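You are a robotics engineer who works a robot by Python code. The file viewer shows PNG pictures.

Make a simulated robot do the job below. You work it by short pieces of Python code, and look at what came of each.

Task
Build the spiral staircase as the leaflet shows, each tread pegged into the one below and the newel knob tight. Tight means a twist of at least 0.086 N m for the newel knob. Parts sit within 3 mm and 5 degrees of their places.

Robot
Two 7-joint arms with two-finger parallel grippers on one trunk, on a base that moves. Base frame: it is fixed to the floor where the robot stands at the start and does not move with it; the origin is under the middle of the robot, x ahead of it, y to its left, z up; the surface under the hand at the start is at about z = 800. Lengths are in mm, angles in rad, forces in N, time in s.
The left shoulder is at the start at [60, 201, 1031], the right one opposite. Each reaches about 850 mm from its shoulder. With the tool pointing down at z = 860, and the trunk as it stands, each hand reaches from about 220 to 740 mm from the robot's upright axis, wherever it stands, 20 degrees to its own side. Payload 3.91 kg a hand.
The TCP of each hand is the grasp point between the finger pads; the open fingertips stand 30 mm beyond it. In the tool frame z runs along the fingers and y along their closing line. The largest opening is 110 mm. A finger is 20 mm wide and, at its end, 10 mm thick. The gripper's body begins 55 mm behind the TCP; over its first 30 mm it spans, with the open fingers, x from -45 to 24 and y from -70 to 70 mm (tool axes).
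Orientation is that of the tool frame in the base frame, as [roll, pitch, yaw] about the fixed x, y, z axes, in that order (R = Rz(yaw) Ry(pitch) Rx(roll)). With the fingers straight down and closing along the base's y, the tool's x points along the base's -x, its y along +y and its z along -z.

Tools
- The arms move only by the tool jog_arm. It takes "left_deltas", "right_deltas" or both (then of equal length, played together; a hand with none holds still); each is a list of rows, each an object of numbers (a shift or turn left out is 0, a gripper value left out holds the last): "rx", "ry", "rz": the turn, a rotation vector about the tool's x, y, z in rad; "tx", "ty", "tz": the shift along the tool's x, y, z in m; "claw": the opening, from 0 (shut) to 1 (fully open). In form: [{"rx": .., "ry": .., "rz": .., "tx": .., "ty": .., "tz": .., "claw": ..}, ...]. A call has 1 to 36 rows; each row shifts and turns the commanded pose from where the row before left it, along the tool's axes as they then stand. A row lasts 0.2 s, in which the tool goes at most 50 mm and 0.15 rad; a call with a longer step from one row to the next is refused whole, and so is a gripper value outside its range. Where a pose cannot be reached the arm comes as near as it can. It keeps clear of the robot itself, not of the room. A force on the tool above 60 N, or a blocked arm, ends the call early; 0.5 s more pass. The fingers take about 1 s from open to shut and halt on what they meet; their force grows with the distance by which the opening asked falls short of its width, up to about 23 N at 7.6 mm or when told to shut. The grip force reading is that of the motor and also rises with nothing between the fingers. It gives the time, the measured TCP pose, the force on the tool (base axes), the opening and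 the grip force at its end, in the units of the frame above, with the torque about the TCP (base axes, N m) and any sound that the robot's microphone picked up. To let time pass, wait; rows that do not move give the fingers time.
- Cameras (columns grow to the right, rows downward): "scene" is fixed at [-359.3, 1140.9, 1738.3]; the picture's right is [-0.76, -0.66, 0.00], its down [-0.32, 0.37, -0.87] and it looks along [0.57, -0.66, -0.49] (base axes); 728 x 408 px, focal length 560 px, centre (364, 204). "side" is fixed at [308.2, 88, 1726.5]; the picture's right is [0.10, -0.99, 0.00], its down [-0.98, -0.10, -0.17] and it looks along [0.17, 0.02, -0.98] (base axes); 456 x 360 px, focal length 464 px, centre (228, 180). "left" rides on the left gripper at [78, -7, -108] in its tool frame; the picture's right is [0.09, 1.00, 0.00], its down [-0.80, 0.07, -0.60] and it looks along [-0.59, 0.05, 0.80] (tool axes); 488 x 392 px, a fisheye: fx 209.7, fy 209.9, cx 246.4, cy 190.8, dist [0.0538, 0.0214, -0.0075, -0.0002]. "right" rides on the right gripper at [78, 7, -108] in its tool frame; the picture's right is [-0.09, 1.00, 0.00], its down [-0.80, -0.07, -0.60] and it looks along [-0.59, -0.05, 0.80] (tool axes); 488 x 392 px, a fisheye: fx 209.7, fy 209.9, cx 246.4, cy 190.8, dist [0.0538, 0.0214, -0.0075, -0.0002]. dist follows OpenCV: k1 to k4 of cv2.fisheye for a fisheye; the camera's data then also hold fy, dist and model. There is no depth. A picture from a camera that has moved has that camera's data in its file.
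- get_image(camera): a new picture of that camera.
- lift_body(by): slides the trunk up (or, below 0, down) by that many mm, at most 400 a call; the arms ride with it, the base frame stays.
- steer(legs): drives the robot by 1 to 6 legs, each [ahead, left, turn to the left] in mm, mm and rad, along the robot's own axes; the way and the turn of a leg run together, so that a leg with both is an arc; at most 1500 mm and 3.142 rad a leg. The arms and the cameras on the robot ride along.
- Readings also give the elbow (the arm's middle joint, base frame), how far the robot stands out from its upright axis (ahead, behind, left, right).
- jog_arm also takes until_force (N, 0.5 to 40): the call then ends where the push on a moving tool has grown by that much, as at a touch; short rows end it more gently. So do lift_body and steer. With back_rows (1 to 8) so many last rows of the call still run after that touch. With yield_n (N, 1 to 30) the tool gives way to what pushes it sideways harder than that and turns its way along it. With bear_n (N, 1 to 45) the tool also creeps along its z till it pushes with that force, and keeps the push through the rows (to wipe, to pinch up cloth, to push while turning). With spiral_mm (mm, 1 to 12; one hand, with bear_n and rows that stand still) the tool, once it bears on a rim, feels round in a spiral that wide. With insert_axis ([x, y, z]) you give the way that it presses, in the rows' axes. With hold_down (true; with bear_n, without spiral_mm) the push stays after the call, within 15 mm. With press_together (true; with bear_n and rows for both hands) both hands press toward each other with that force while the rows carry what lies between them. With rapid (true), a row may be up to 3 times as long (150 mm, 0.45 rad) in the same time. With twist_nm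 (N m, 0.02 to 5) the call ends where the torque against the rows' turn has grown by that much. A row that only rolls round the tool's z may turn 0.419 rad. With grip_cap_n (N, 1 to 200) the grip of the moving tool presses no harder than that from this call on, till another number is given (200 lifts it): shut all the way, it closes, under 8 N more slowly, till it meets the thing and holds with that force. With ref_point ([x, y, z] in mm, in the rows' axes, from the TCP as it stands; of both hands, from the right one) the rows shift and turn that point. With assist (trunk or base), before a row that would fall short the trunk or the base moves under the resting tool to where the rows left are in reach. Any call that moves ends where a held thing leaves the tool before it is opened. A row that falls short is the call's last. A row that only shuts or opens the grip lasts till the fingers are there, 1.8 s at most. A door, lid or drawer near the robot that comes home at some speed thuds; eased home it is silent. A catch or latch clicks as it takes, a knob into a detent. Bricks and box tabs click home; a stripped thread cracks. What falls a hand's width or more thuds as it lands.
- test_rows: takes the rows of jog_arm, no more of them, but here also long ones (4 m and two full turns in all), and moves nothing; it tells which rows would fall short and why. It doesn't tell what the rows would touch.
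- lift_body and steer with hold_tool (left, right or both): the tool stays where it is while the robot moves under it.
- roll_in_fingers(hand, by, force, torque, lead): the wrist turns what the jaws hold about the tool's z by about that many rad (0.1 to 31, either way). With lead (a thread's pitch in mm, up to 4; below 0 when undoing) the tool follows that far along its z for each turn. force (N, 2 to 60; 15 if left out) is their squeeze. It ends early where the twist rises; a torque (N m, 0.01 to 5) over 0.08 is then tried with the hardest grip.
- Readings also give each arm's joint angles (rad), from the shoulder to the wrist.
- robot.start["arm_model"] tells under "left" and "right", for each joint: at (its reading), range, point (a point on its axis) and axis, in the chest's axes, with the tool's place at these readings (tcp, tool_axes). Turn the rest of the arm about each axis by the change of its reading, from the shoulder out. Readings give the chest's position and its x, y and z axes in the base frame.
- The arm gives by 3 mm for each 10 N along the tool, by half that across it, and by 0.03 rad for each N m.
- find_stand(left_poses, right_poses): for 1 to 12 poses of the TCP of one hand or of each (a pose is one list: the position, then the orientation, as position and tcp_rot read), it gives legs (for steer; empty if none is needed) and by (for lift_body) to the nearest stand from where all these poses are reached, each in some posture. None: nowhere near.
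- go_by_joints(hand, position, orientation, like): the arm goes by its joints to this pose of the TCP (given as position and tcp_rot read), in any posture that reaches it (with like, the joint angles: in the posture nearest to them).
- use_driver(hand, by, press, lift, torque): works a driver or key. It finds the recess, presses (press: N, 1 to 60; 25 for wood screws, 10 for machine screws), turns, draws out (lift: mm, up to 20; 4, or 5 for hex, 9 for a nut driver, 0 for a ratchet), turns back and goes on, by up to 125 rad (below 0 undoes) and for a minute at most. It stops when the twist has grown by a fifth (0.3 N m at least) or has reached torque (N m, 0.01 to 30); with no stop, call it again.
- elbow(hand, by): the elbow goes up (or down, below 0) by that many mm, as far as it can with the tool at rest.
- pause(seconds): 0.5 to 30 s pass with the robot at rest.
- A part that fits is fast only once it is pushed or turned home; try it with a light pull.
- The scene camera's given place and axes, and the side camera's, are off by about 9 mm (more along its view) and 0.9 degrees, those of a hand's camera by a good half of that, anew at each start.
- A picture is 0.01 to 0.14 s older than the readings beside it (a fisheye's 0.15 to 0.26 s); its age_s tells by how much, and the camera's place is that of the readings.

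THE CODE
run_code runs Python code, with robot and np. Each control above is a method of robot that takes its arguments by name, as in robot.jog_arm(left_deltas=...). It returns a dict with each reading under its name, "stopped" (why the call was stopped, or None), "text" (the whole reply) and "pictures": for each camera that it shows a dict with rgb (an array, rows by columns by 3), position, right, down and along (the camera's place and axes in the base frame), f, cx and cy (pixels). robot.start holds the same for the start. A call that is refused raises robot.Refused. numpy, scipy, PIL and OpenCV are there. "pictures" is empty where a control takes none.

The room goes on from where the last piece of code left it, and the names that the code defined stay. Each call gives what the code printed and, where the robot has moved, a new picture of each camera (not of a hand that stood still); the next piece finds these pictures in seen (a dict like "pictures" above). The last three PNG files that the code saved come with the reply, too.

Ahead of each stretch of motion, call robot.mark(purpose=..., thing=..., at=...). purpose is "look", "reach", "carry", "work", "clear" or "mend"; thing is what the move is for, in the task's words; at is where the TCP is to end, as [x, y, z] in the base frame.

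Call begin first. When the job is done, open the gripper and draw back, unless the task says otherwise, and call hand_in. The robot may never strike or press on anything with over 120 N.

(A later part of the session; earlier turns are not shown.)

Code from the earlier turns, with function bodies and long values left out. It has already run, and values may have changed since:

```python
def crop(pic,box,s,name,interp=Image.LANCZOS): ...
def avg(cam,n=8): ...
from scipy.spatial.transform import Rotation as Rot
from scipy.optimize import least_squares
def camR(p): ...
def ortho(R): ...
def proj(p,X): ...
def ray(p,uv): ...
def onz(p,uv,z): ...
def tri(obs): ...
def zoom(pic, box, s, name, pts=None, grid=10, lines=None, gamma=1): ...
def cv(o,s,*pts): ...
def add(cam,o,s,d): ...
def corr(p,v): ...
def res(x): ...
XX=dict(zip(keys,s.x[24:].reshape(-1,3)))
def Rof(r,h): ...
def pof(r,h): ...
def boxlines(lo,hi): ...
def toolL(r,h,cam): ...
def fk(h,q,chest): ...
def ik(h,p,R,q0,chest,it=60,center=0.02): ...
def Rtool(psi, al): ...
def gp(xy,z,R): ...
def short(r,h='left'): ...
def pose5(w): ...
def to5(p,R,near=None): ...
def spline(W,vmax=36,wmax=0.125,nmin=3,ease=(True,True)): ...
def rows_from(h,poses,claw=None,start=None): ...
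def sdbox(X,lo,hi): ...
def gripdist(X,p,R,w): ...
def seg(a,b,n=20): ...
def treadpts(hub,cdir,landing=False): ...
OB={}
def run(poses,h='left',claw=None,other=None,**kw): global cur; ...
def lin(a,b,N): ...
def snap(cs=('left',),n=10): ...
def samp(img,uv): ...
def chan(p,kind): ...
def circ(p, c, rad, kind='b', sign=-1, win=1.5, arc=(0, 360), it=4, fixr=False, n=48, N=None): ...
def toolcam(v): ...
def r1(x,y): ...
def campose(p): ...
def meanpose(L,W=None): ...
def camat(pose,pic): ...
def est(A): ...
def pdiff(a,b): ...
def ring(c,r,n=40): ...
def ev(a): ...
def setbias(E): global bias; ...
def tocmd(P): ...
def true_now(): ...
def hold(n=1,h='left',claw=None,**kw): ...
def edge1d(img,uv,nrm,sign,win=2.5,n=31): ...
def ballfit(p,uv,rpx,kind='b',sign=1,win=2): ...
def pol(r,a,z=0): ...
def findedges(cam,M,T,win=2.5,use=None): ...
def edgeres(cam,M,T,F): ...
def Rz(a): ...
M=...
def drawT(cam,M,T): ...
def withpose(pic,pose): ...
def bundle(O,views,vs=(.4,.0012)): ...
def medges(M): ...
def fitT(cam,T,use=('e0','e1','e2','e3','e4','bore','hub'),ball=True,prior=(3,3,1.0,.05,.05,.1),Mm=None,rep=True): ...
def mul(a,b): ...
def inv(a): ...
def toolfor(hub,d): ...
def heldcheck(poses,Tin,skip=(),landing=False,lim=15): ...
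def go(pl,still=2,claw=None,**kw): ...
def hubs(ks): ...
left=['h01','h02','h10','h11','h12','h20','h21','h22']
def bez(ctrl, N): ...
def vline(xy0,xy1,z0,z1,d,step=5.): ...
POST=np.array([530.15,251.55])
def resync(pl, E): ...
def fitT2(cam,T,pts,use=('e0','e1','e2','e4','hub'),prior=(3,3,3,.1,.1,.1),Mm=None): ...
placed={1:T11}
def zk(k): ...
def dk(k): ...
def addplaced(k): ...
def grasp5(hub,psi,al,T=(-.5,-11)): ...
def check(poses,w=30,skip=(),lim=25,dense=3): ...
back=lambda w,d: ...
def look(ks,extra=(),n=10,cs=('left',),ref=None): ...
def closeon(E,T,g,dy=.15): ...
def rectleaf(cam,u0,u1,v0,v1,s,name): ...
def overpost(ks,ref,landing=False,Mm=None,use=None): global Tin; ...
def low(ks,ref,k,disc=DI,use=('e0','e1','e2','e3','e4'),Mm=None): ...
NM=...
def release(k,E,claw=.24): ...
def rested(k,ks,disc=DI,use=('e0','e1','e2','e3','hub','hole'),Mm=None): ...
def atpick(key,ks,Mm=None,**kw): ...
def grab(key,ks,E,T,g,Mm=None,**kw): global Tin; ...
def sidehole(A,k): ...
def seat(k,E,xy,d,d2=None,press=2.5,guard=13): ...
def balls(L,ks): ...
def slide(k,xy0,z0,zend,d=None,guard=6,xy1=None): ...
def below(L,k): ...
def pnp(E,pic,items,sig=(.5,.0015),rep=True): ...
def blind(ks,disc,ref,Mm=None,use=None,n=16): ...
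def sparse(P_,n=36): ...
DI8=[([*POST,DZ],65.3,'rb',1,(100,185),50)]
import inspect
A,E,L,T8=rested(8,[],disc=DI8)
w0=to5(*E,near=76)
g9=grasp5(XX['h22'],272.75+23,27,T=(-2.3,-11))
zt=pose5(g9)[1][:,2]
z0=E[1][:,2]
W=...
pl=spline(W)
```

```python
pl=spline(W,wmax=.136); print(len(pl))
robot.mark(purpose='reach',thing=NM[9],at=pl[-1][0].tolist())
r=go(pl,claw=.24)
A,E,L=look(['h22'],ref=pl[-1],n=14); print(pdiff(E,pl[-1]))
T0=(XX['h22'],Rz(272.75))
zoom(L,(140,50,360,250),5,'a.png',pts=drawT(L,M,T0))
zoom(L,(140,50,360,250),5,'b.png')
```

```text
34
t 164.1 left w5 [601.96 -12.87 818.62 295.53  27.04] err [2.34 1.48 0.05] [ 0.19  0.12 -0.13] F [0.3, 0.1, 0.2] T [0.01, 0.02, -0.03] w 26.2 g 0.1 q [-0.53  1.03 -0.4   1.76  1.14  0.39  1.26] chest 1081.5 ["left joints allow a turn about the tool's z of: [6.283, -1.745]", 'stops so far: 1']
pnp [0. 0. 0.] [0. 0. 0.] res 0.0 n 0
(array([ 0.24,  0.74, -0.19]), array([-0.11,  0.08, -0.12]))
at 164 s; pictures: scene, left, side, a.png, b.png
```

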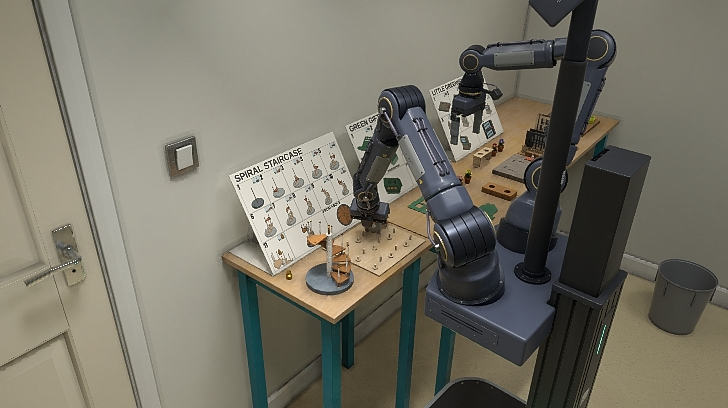

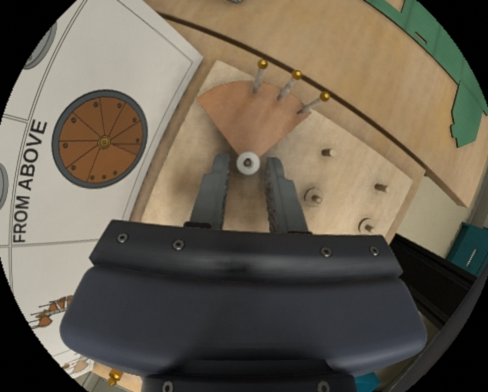

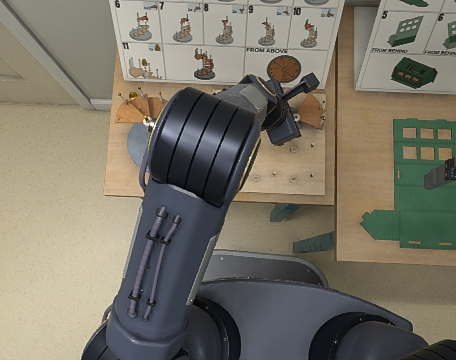

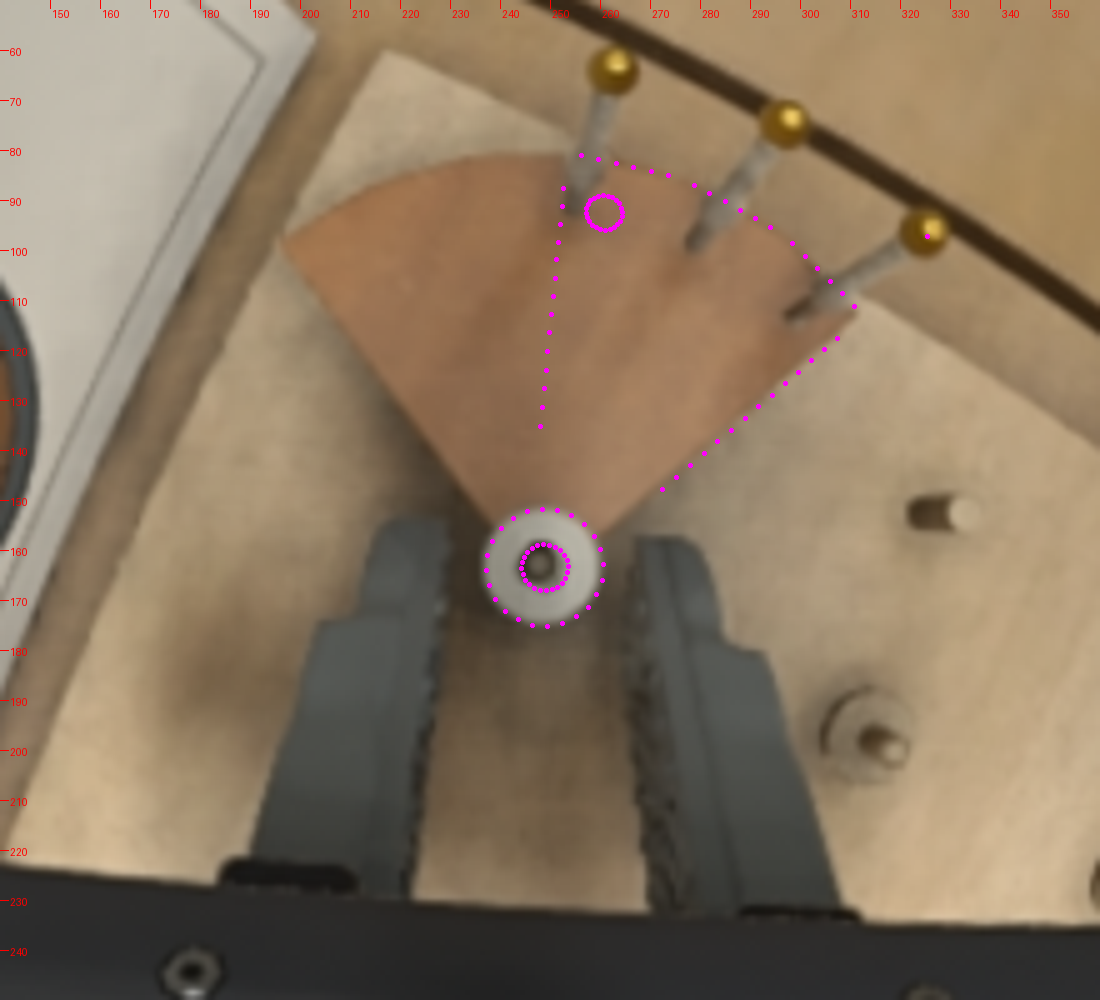

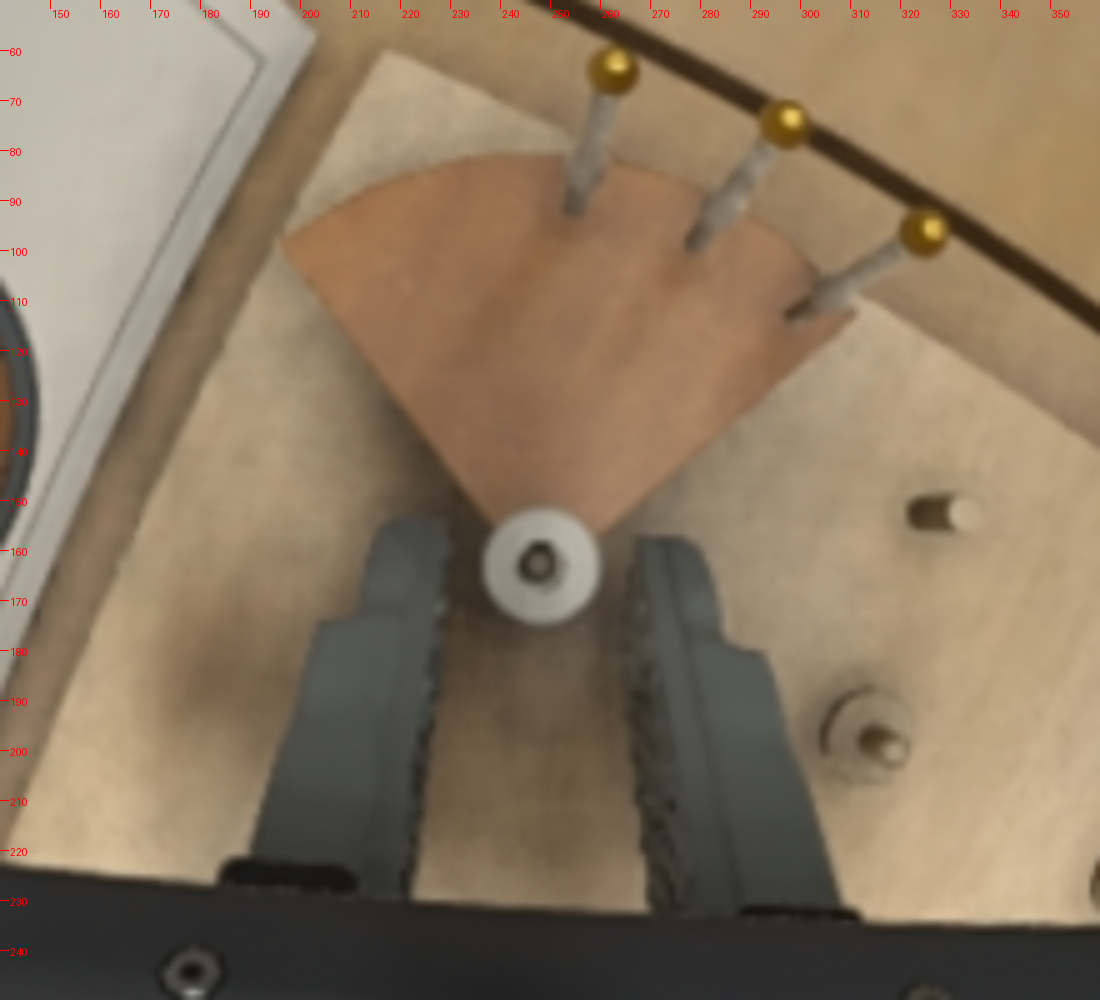

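```python
LL9=L; EL9=E
medges0=medges
def medges(Mm):
    if 'land' not in Mm: return medges0(Mm)
    z=Mm['zt']; Es=[]
    def line(a,b,nm,n=16):
        u=np.linspace(.08,.92,n); d=(b-a)/np.linalg.norm(b-a); Es.append((a+(b-a)*u[:,None],np.tile([-d[1],d[0],0],(n,1)),'rb',-1,nm))
    line(pol(14,Mm['i1'],z),pol(Mm['R'],Mm['a1'],z),'e0')
    an=np.radians(np.linspace(Mm['a1']-3,28,12)); N=np.c_[np.cos(an),np.sin(an),0*an]; Es.append((Mm['Ra']*N+[0,0,z],N,'rb',-1,'e1'))
    line(pol(Mm['R'],Mm['a4'],z),pol(14,Mm['i4'],z),'e4')
    an=np.linspace(0,2*np.pi,24,endpoint=False); N=np.c_[np.cos(an),np.sin(an),0*an]
    Es.append((3.15*N,N,'b',1,'bore')); Es.append((8*N,N,'b',-1,'hub'))
    return Es
print('hub',circ(L,XX['h22'],8,'b',-1,win=3,arc=(0,360),n=48,fixr=False))
for nm,uv in [('c1',(196,97.8)),('c1i',(238,154.8)),('c4',(311.5,112.3)),('c4i',(259.5,156.6)),('foot1',(298,113.2)),('foot2',(278.6,99)),('foot3',(254.6,92.2)),('arc',(240,80.3)),('arc2',(220,86))]:
    X=(onz(L,uv,XX['h22'][2]-.4)-XX['h22'])@Rz(272.75); X=np.ravel(X); print(nm,X.round(2),np.hypot(*X[:2]).round(2),np.degrees(np.arctan2(X[1],X[0])).round(2))
for uv in [(325,96),(297,74.6),(262.6,64)]:
    B=ballfit(L,np.array(uv,float),4.9,win=2); X=np.ravel((onz(L,B[0],XX['h22'][2]+44.9)-XX['h22'])@Rz(272.75)); print(B[0].round(2),round(B[1],2),np.hypot(*X[:2]).round(2),np.degrees(np.arctan2(X[1],X[0])).round(2))
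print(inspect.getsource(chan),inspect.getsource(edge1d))
```

```text
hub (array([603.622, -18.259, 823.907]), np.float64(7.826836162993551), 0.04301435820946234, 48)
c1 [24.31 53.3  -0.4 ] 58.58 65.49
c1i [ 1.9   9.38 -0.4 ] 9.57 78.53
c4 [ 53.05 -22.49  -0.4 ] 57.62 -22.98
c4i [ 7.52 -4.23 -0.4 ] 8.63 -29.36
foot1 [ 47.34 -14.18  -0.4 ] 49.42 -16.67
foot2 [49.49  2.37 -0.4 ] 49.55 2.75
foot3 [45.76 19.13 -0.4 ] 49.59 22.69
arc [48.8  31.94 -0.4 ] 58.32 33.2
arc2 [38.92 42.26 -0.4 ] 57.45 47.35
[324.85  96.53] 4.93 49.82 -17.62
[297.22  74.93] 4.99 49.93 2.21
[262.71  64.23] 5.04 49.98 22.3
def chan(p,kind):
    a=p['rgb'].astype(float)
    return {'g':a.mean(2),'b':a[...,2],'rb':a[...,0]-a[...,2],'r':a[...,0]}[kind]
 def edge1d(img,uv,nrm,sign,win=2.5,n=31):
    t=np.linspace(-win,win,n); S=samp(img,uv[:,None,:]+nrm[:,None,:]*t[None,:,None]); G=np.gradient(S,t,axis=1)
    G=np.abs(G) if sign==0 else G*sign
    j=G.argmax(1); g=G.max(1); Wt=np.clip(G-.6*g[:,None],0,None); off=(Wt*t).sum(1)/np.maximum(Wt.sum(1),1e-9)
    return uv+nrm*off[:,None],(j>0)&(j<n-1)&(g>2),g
at 164 s; pictures: none, as the robot has not moved
```

```python
ML=dict(land=1,zt=-.4,R=58.,Ra=57.8,a1=65.5,i1=72.,a4=-23.6,i4=-27.,br=49.9,ba=-18.1,bz=44.9)
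Tl=(np.array([603.62,-18.26,823.9]),Rz(273.2))
def balls3(cam,T,win=2.5):
    out=[]
    for a in (-18.1,1.9,21.9):
        bw=T[0]+T[1]@pol(49.9,a,44.9); out.append(ballfit(cam,proj(cam,bw)[0],2.6*210/np.linalg.norm(bw-cam['position']),win=win)[0])
    return np.array(out)
B3=balls3(L,Tl)
for it in range(3):
    F=findedges(L,ML,Tl,win=2.5)
    keys=['Ra','a1','i1','a4','i4']
    def f(x):
        m=dict(ML); m.update({k:ML[k]+v for k,v in zip(keys,x[6:])}); T=(Tl[0]+x[:3],Rot.from_rotvec(x[3:6]).as_matrix()@Tl[1])
        bw=np.array([T[0]+T[1]@pol(49.9,a,44.9) for a in (-18.1,1.9,21.9)])
        return np.concatenate(edgeres(L,m,T,F)+[2*(proj(L,bw)-B3).ravel(),[x[2]/.3],x[3:5]/.05])
    s=least_squares(f,np.zeros(11),loss='cauchy',f_scale=.3); x=s.x
    ML.update({k:ML[k]+v for k,v in zip(keys,x[6:])}); Tl=(Tl[0]+x[:3],Rot.from_rotvec(x[3:6]).as_matrix()@Tl[1])
print({k:round(float(v),2) for k,v in ML.items()},Tl[0].round(2),np.degrees(np.arctan2(Tl[1][1,0],Tl[1][0,0]))%360,np.degrees(Tl[1][:2,2]),np.median(np.abs(s.fun)))
print('in tool',mul(inv(E),Tl)[0])
zoom(L,(170,50,350,200),6,'a.png',pts=drawT(L,ML,Tl))
# edges in the grip frame
for a,b in [(pol(14,ML['i1']),pol(58,ML['a1'])),(pol(14,ML['i4']),pol(58,ML['a4']))]:
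    a,b=[Rz(295.75).T@Tl[1]@v for v in (a,b)]
    print([round(float(a[0]+(b[0]-a[0])*(y*np.sign(a[1])-a[1])/(b[1]-a[1])),2) for y in (7,7.5,8,9)])
```

```text
{'land': 1.0, 'zt': -0.4, 'R': 58.0, 'Ra': 57.12, 'a1': 65.28, 'i1': 73.33, 'a4': -24.77, 'i4': -32.62, 'br': 49.9, 'ba': -18.1, 'bz': 44.9} [603.7  -18.41 823.82] 273.40167052077715 [-1.04   0.048] 0.10782902539781639
in tool [ 7.844 -0.042 21.556]
[4.26, 4.84, 5.43, 6.61]
[3.52, 4.02, 4.53, 5.54]
at 164 s; pictures: a.png
```

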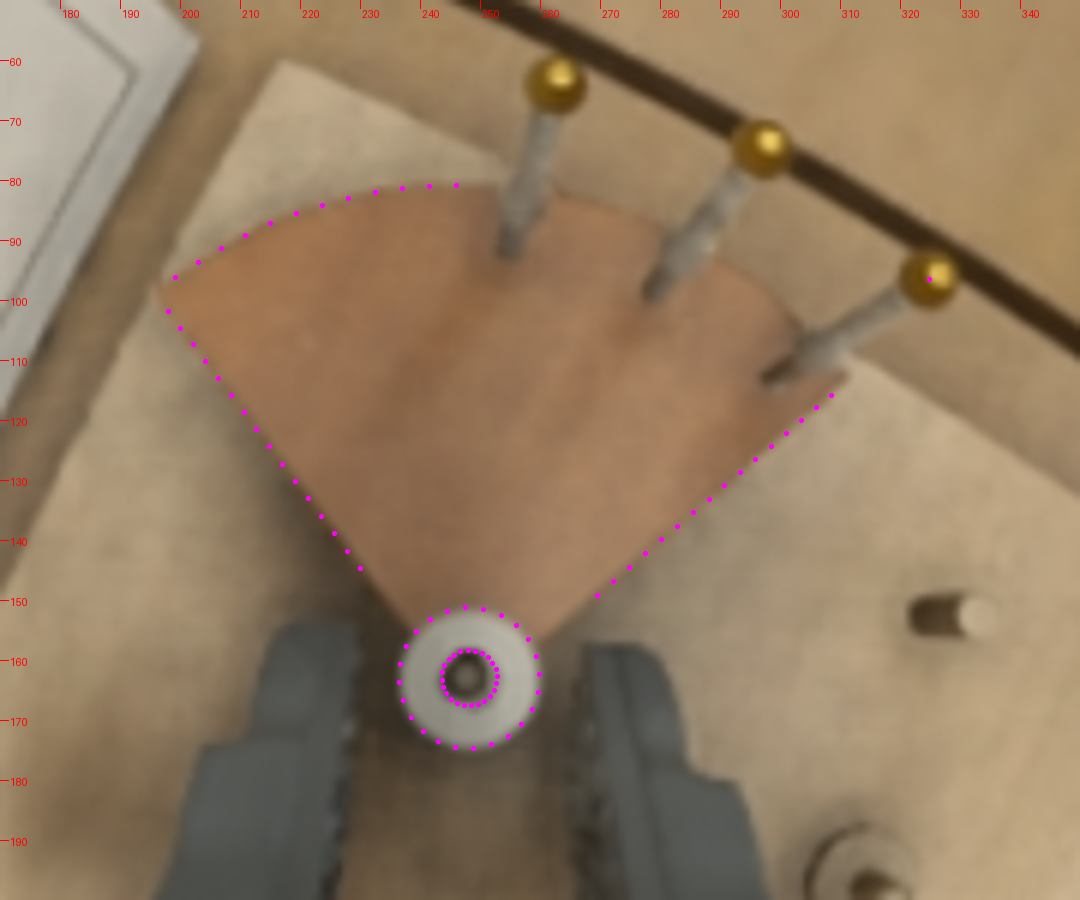

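```python
ML.update(i4=-30.,a4=-24.3)
g9=grasp5(Tl[0],296.3,27,T=(-2.0,-12.4))
r,P_=closeon(E,Tl,g9)
A,E,L=look([],ref=P_,n=14);print(pdiff(E,P_))
def fitL(cam,T,use=('e0','e1','hub','bore'),prior=(3,3,1.,.05,.05,.1)):
    T0=T; x=np.zeros(6); mkT=lambda x:(T0[0]+x[:3],Rot.from_rotvec(x[3:]).as_matrix()@T0[1])
    for it in range(4):
        T=mkT(x); F=findedges(cam,ML,T,win=3.5 if it<2 else 2.2,use=use); B3=balls3(cam,T,3.5 if it<2 else 2)
        def f(x):
            T=mkT(x); bw=np.array([T[0]+T[1]@pol(49.9,a,44.9) for a in (-18.1,1.9,21.9)])
            return np.concatenate(edgeres(cam,ML,T,F)+[(proj(cam,bw)-B3).ravel()]*3+[x/np.array(prior)*.25])
        s=least_squares(f,x,loss='cauchy',f_scale=.3); x=s.x
    T=mkT(x); print('hub',T[0].round(2),'dir',round(np.degrees(np.arctan2(T[1][1,0],T[1][0,0]))%360,2),'tilt',np.degrees(T[1][:2,2]).round(2),'res',np.median(np.abs(s.fun)).round(2),'balls',s.fun[-12:-6].round(2))
    return T
fitL(LL9,Tl)
T=fitL(L,Tl); Tin=mul(inv(E),T); print('Tin',Tin[0]); setbias(E)
zoom(L,(170,50,350,230),6,'a.png',pts=drawT(L,ML,T))
```

```text
t 165.2 left w5 [602.09 -13.75 816.32 296.03  27.04] err [ 1.96  1.64 -0.95] [ 0.01  0.34 -0.31] F [0.4, 0.1, 0.4] T [0.01, 0.01, 0.01] w 14.2 g 23.0 q [-0.53  1.03 -0.4   1.75  1.15  0.38  1.27] chest 1081.5 ["left joints allow a turn about the tool's z of: [6.283, -1.745]", 'stops so far: 1']
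pnp [0. 0. 0.] [0. 0. 0.] res 0.0 n 0
(array([ 0.14,  0.2 , -0.45]), array([-0.11,  0.14, -0.14]))
hub [603.7  -18.42 823.76] dir 273.42 tilt [-1.08  0.01] res 0.09 balls [ 0.03  0.03 -0.14 -0.03  0.08  0.03]
hub [603.85 -18.4  823.8 ] dir 273.21 tilt [-0.93  0.24] res 0.11 balls [ 0.    0.01 -0.15  0.04  0.1  -0.01]
Tin [ 7.756  0.148 19.557]
at 165 s; pictures: scene, left, side, a.png
```

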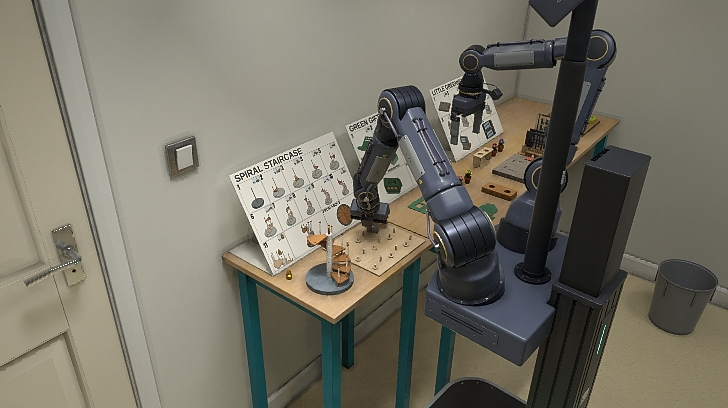

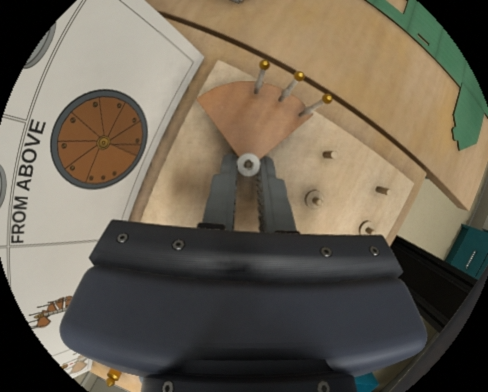

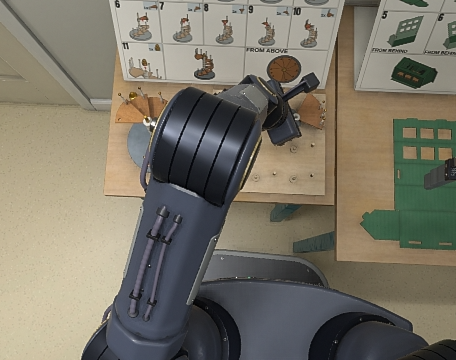

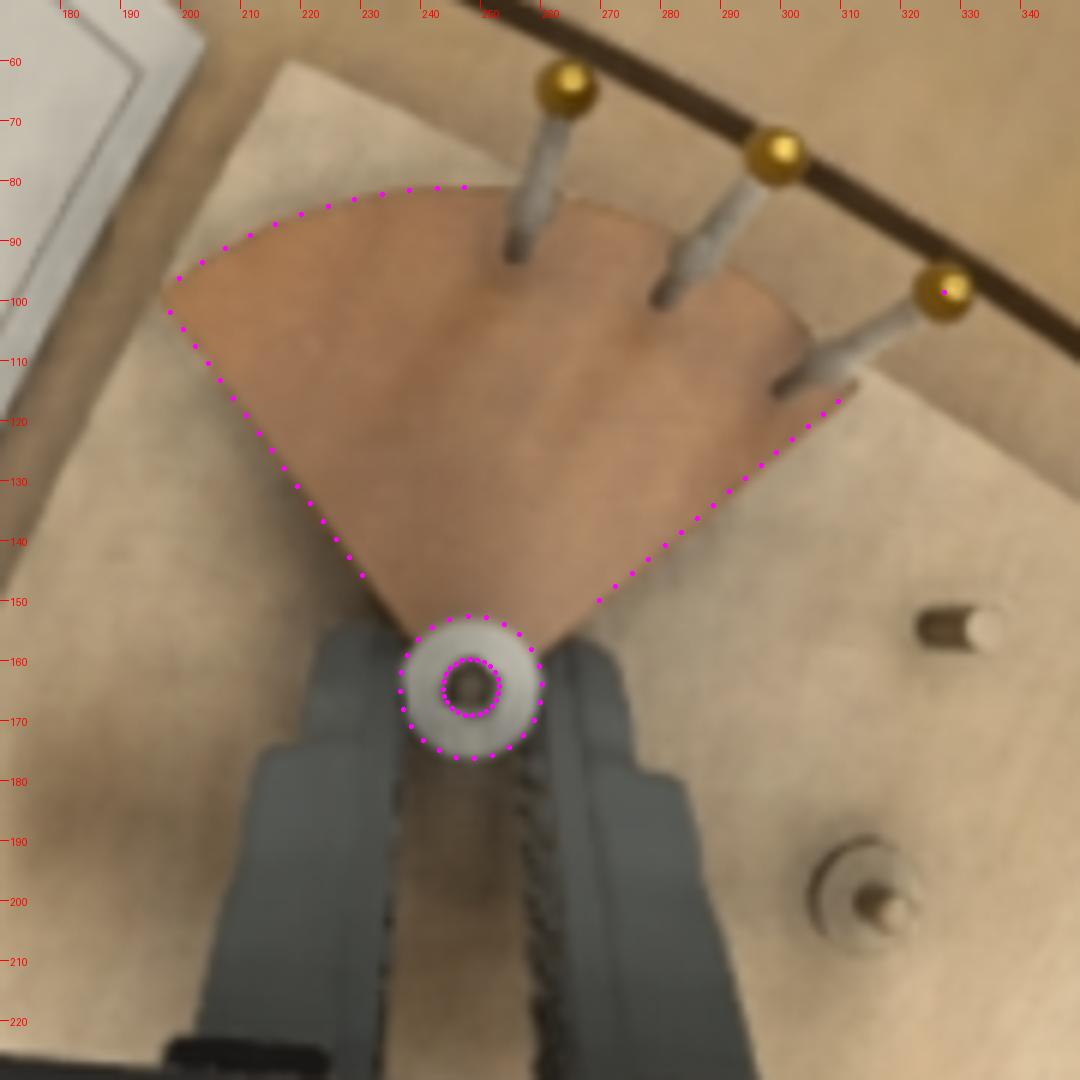

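```python
left.remove('h22'); del OB['t22']
Tin9=Tin
# take half of the fitted lean as real
Tn=(T[0],Rot.from_rotvec(Rot.from_matrix(T[1]@Rz(-273.21)).as_rotvec()*.6).as_matrix()@Rz(273.21)); Tin=mul(inv(E),Tn)
w0=to5(*E,near=296); Pend=toolfor([*POST,997.3],108.5); we=to5(*Pend,near=130); print(w0,we)
W=[w0,w0+[0,0,22,0,0],w0+[0,0,60,0,0],np.r_[590,25,975,280,27],np.r_[552,130,1040,205,27],np.r_[we[:3]+[0,-25,42],we[3]+8,27],we+[0,0,22,0,0],we]
pl=spline(W,wmax=.125); n=len(pl)
dR=Rot.from_matrix(Pend[1]@pl[-1][1].T).as_rotvec(); dp=Pend[0]-pl[-1][0]
dR0=Rot.from_matrix(E[1]@pose5(w0)[1].T).as_rotvec(); dp0=E[0]-pose5(w0)[0]
u=np.clip((np.arange(n)-3)/(n-8),0,1)
pl=[(p+dp*a+dp0*(1-a),Rot.from_rotvec(dR*a+dR0*(1-a)).as_matrix()@R) for (p,R),a in zip(pl,u)]
print(n,np.degrees(dR),dp)
for p in pl: print(mul(p,Tin)[0].round(1),to5(*p)[3:].round(1))
print(check([E]+pl,w=15,lim=25)); print(heldcheck([E]+pl,Tin,landing=True,lim=25))
print(robot.test_rows(left_deltas=rows_from('left',tocmd(pl),None))['text'])
```

```text
[601.807 -13.957 816.316 296.156  27.033] [533.369 247.803 989.849 131.449  26.655]
29 [ 0.407 -0.462 -0.   ] [-0.173 -0.152 -0.001]
[603.8 -18.4 830.8] [296.2  27. ]
[603.7 -18.  848.1] [296.  27.]
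[602.7 -15.2 875.8] [294.8  27. ]
[599.8  -6.6 909.3] [291.1  27. ]
[595.2   6.2 939.8] [284.8  27. ]
[590.5  18.5 960.6] [277.9  27. ]
[586.   29.8 975.4] [271.  27.]
[581.7  40.6 986.8] [264.1  27. ]
[577.5  51.1 996.1] [257.2  27. ]
[ 573.4   61.4 1004.1] [250.3  26.9]
[ 569.4   71.6 1011. ] [243.3  26.9]
[ 565.6   81.8 1017.1] [236.4  26.9]
[ 561.9   92.  1022.4] [229.5  26.8]
[ 558.3  102.2 1027. ] [222.6  26.8]
[ 554.9  112.4 1031. ] [215.7  26.8]
[ 551.7  122.6 1034.3] [208.8  26.7]
[ 548.7  132.9 1037. ] [201.8  26.7]
[ 545.9  143.3 1039. ] [194.9  26.7]
[ 543.4  153.6 1040.4] [188.   26.7]
[ 541.   164.1 1041.2] [181.1  26.7]
[ 538.8  174.7 1041.4] [174.2  26.7]
[ 536.8  185.4 1040.9] [167.3  26.7]
[ 535.   196.3 1039.7] [160.3  26.7]
[ 533.4  207.6 1037.7] [153.4  26.7]
[ 532.   219.6 1034.7] [146.5  26.7]
[ 530.8  232.7 1029.3] [139.6  26.7]
[ 530.2  244.8 1019.7] [134.   26.7]
[ 530.1  251.1 1004.2] [131.6  26.7]
[530.2 251.6 997.3] [131.4  26.7]
post/tip 10.7@29.0
{'post': (8.7, 28)}
every row is in reach
at 165 s; pictures: scene, side
```

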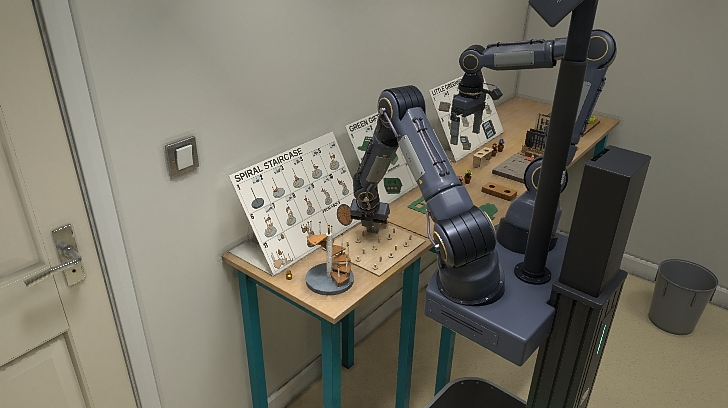

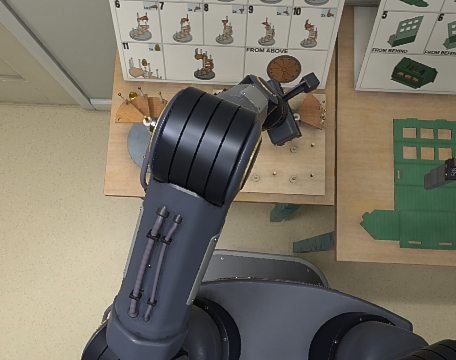

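```python
pl=[(E[0]+[0,0,2],E[1])]+pl
robot.mark(purpose='carry',thing=NM[9],at=toolfor([*POST,zk(9)],108)[0].tolist())
r=go(pl)
A,E,L=look([],n=16,cs=('left','side','scene'),ref=pl[-1]); print(pdiff(E,pl[-1]))
T=fitL(L,mul(E,Tin)); print('shift in hand',pdiff(mul(inv(E),T),Tin9))
u,v=proj(L,T[0])[0].astype(int); box=(u-20,v-20,u+20,v+25)
zoom(L,box,16,'a.png',lines=[proj(L,ring([*POST,976],2.0)),proj(L,ring(T[0]-17*T[1][:,2],3.15))],grid=5)
zoom(L,box,16,'b.png',grid=5)
zoom(L,(170,50,350,230),5,'c.png',pts=np.vstack([drawT(L,ML,T),drawT(L,M,placed[8])]))
```

```text
t 171.8 left w5 [534.15 246.75 991.26 131.58  26.7 ] err [2.39 0.33 0.45] [ 0.2   0.18 -0.05] F [-0.5, 0.9, -0.6] T [0.0, 0.03, -0.01] w 14.2 g 22.8 q [-0.44  0.63 -0.39  1.6  -0.44  1.37 -0.54] chest 1081.6 ["left joints allow a turn about the tool's z of: [2.793, -4.887]", 'stops so far: 1']
pnp [0. 0. 0.] [0. 0. 0.] res 0.0 n 0
(array([ 0.49, -0.48,  0.53]), array([ 0.09, -0.09,  0.08]))
hub [530.56 251.04 997.91] dir 108.81 tilt [ 0.58 -0.03] res 0.16 balls [ 0.06 -0.13  0.05  0.04 -0.06  0.16]
shift in hand (array([ 0.06, -0.09, -0.06]), array([ 0.32,  0.15, -0.09]))
at 172 s; pictures: scene, left, side, a.png, b.png, c.png
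```

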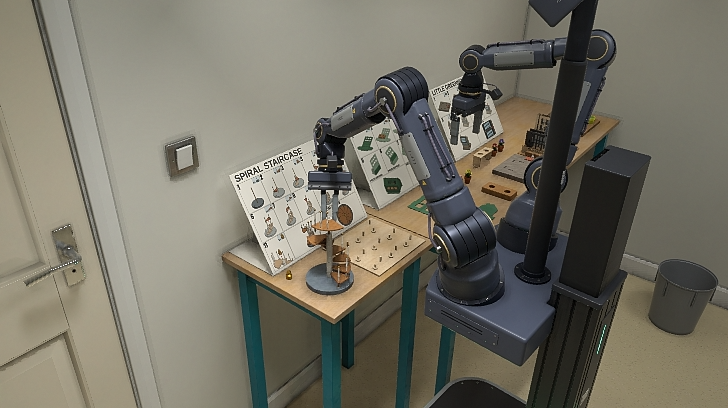

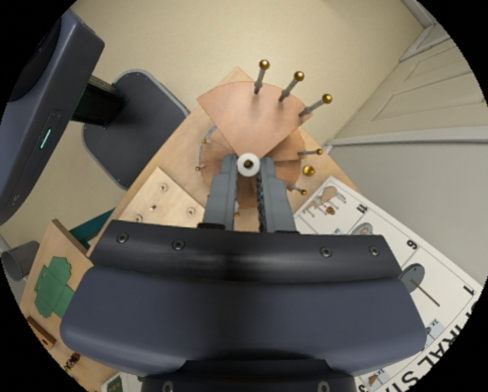

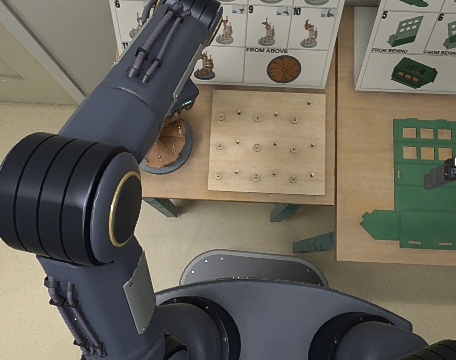

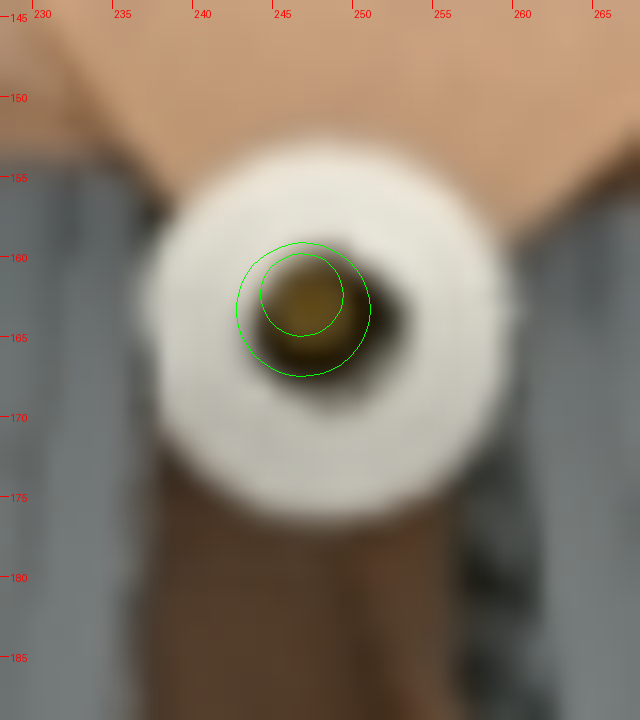

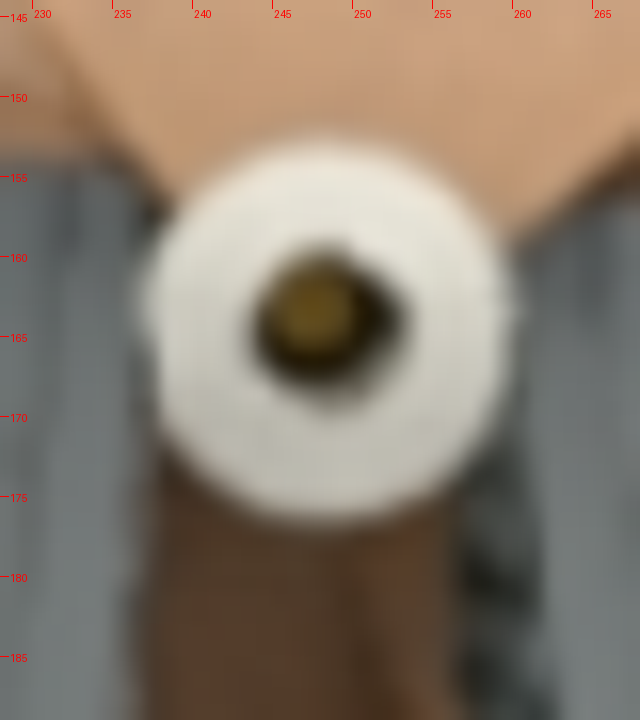

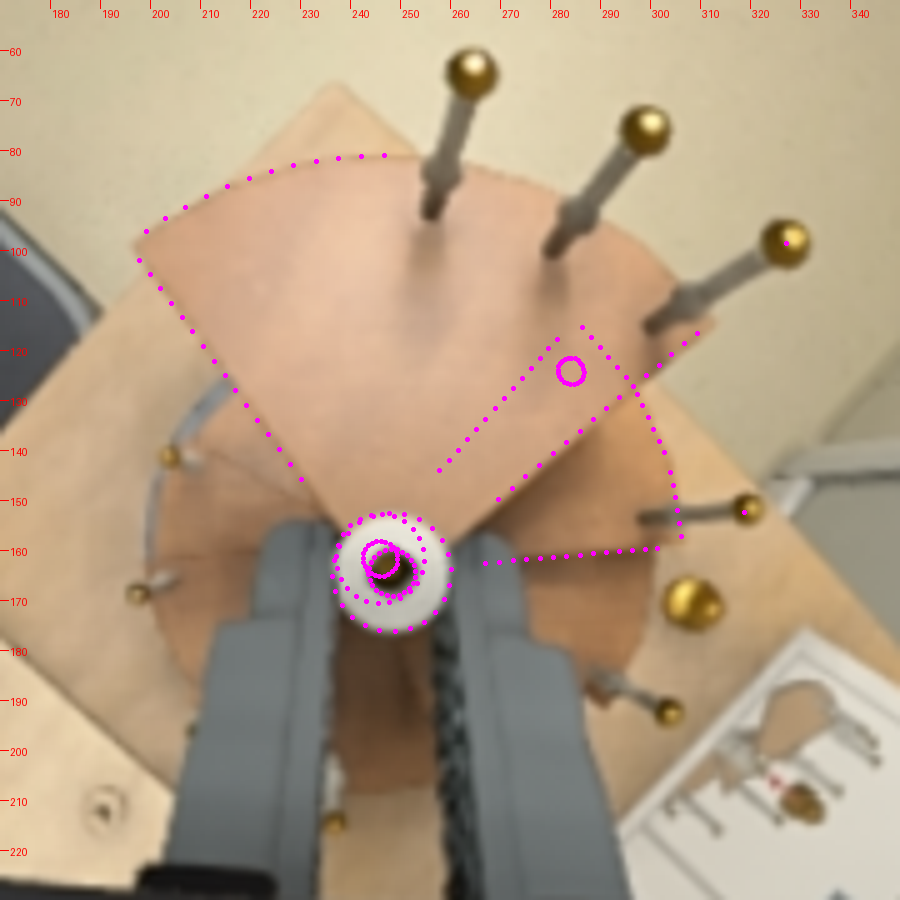

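```python
Lk14=L
Tin=meanpose([mul(inv(E),T),Tin]); setbias(E)
r,pl=slide(9,np.array([530.85,251.3]),997.8,zk(9)+7.5,108.5,xy1=(530.6,251.45))
print(r['stopped'],r.get('left_mean force'))
A,E,L=look([],n=16,cs=('left','side','scene'),ref=pl[-1]); print(pdiff(E,pl[-1]))
T=fitL(L,mul(E,Tin),use=('e0','e1','hub')); print('peg',(T[0]+T[1]@pol(50,-18,-20)).round(2))
T8b=fitT(L,placed[8],use=('e3','e4'),prior=(.7,.7,.7,.01,.01,.02)); print('hole',(T8b[0]+T8b[1]@pol(50,18,0)).round(2))
zoom(L,(170,50,350,230),5,'c.png',pts=np.vstack([drawT(L,ML,T),drawT(L,M,T8b)]))
zoom(A['scene'],(295,205,375,300),11,'b.png',grid=5,gamma=.7)
```

```text
t 174.0 left w5 [533.48 247.43 966.98 131.53  26.25] err [ 1.7   0.75 -0.14] [-0.08  0.12  0.09] F [-0.4, 0.0, 0.2] T [0.01, 0.0, -0.06] w 14.2 g 23.1 q [-0.41  0.66 -0.39  1.63 -0.44  1.3  -0.53] chest 1081.6 ["left joints allow a turn about the tool's z of: [2.793, -4.712]", 'stops so far: 1']
None [0.49, -0.33, -0.42]
pnp [0. 0. 0.] [0. 0. 0.] res 0.0 n 0
(array([-0.52, -0.25, -0.28]), array([-0.15, -0.02,  0.1 ]))
hub [529.88 251.01 974.17] dir 108.66 tilt [0.45 0.11] res 0.15 balls [ 0.12 -0.02  0.1   0.02 -0.15  0.04]
peg [529.15 300.96 954.08]
hub [530.65 252.12 949.99] dir 72.08 axis tilt deg(x,y) [0.9  3.43] res 0.05 ball [-0.01  0.  ] 3.81
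hole [530.55 302.03 946.99]
at 174 s; pictures: scene, left, side, c.png, b.png
```

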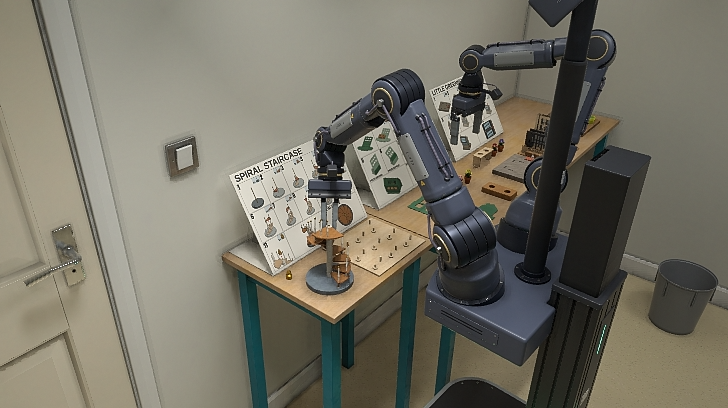

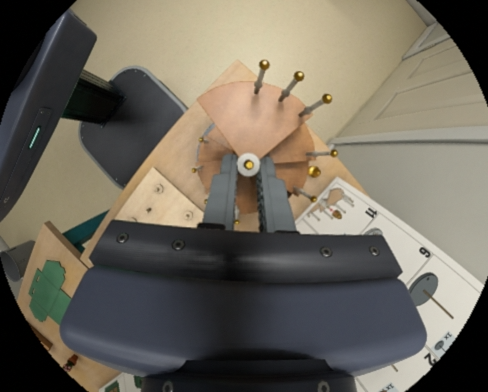

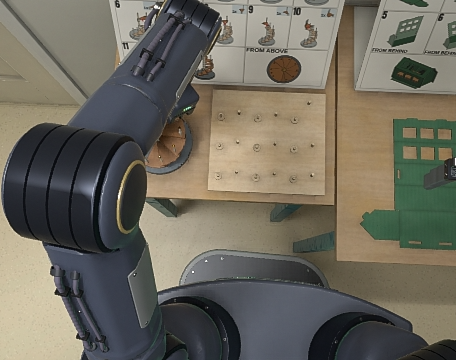

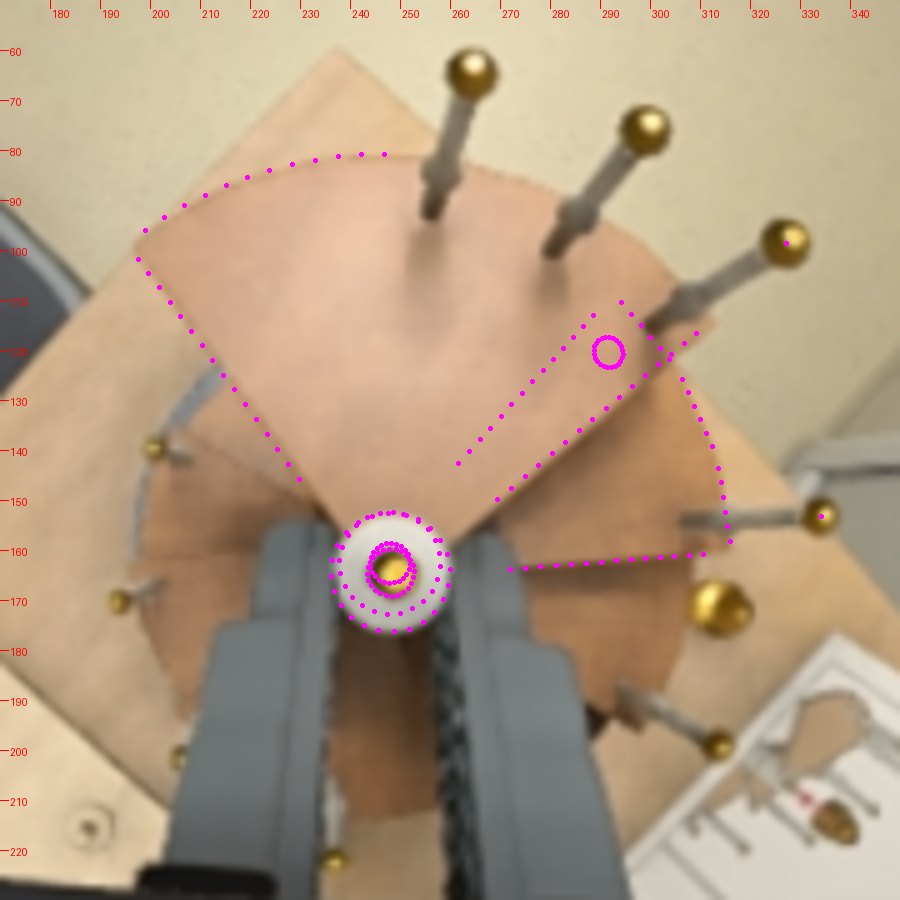

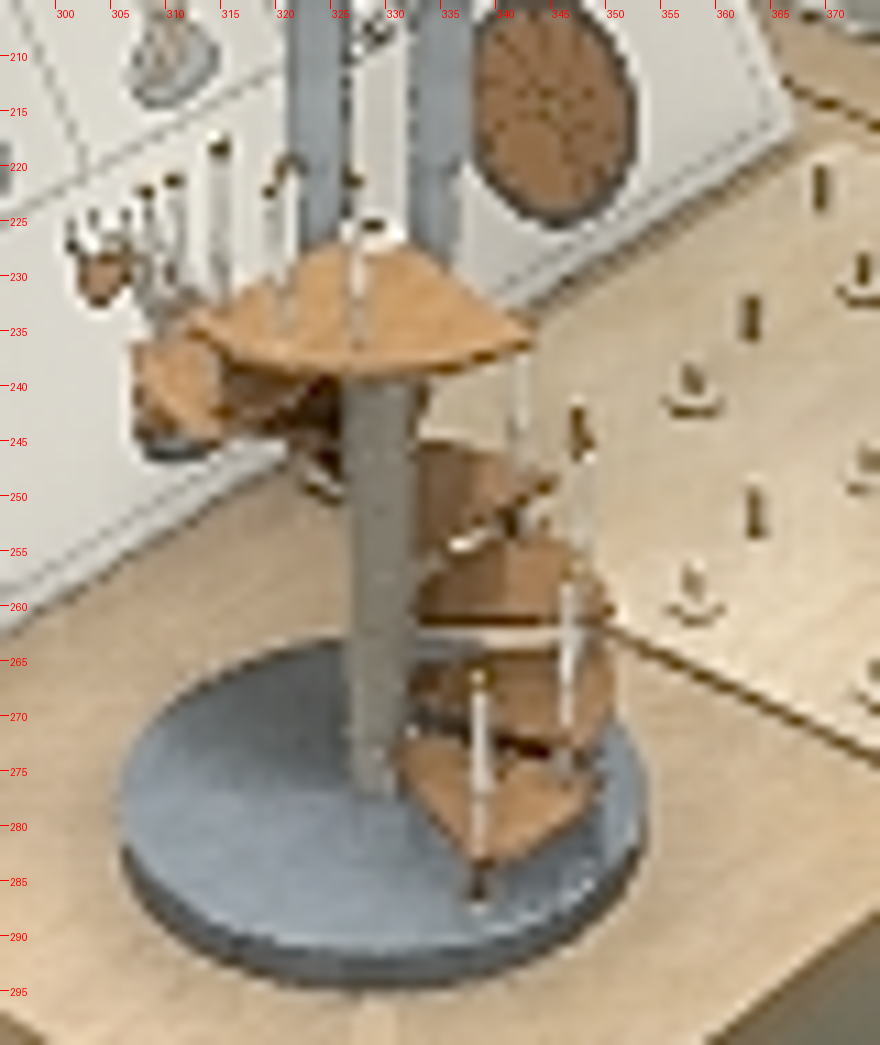

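```python
Lk15=L
Tin=meanpose([mul(inv(E),T),Tin])
r,pl=seat(9,E,np.array([530.25,251.6]),107.85,107.7,press=2.8)
print(r['stopped'])
A,E,L=look([],n=16,cs=('left','side','scene')); print(pdiff(E,pl[-1]))
T=fitL(L,mul(E,Tin),use=('e0','e1','hub')); print('peg',(T[0]+T[1]@pol(50,-18,-17)).round(2))
T8b=fitT(L,(np.array([*POST,zk(8)]),Rz(dk(8))),use=('e3','e4'),prior=(.4,.4,.5,.1,.1,.1)); print('hole',(T8b[0]+T8b[1]@pol(50,18,0)).round(2))
zoom(L,(170,50,350,230),5,'c.png',pts=np.vstack([drawT(L,ML,T),drawT(L,M,T8b)]))
zoom(A['scene'],(295,205,375,300),11,'b.png',grid=5,gamma=.7)
```

```text
F [ 0.49 -0.33 -0.42]
t 176.4 left w5 [534.62 248.29 958.13 130.62  26.54] err [2.58 1.08 1.08] [0.21 0.3  0.12] F [-1.4, -1.1, 4.8] T [0.03, 0.16, 0.02] w 14.2 g 23.9 q [-0.41  0.68 -0.39  1.64 -0.45  1.27 -0.53] chest 1081.7 ["left joints allow a turn about the tool's z of: [2.793, -4.712]", 'stops so far: 1']
[-1.23, -0.8, 4.96]
None
pnp [0. 0. 0.] [0. 0. 0.] res 0.0 n 0
(array([0.98, 0.19, 1.43]), array([0.15, 0.12, 0.11]))
hub [531.06 251.72 965.47] dir 107.77 tilt [ 0.29 -0.16] res 0.16 balls [ 0.09  0.01  0.08  0.01 -0.11  0.01]
peg [531.18 301.77 948.61]
hub [530.23 251.11 949.63] dir 70.88 axis tilt deg(x,y) [2.96 2.39] res 0.05 ball [0. 0.] 4.16
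hole [531.21 301.05 947.49]
at 176 s; pictures: scene, left, side, c.png, b.png
```

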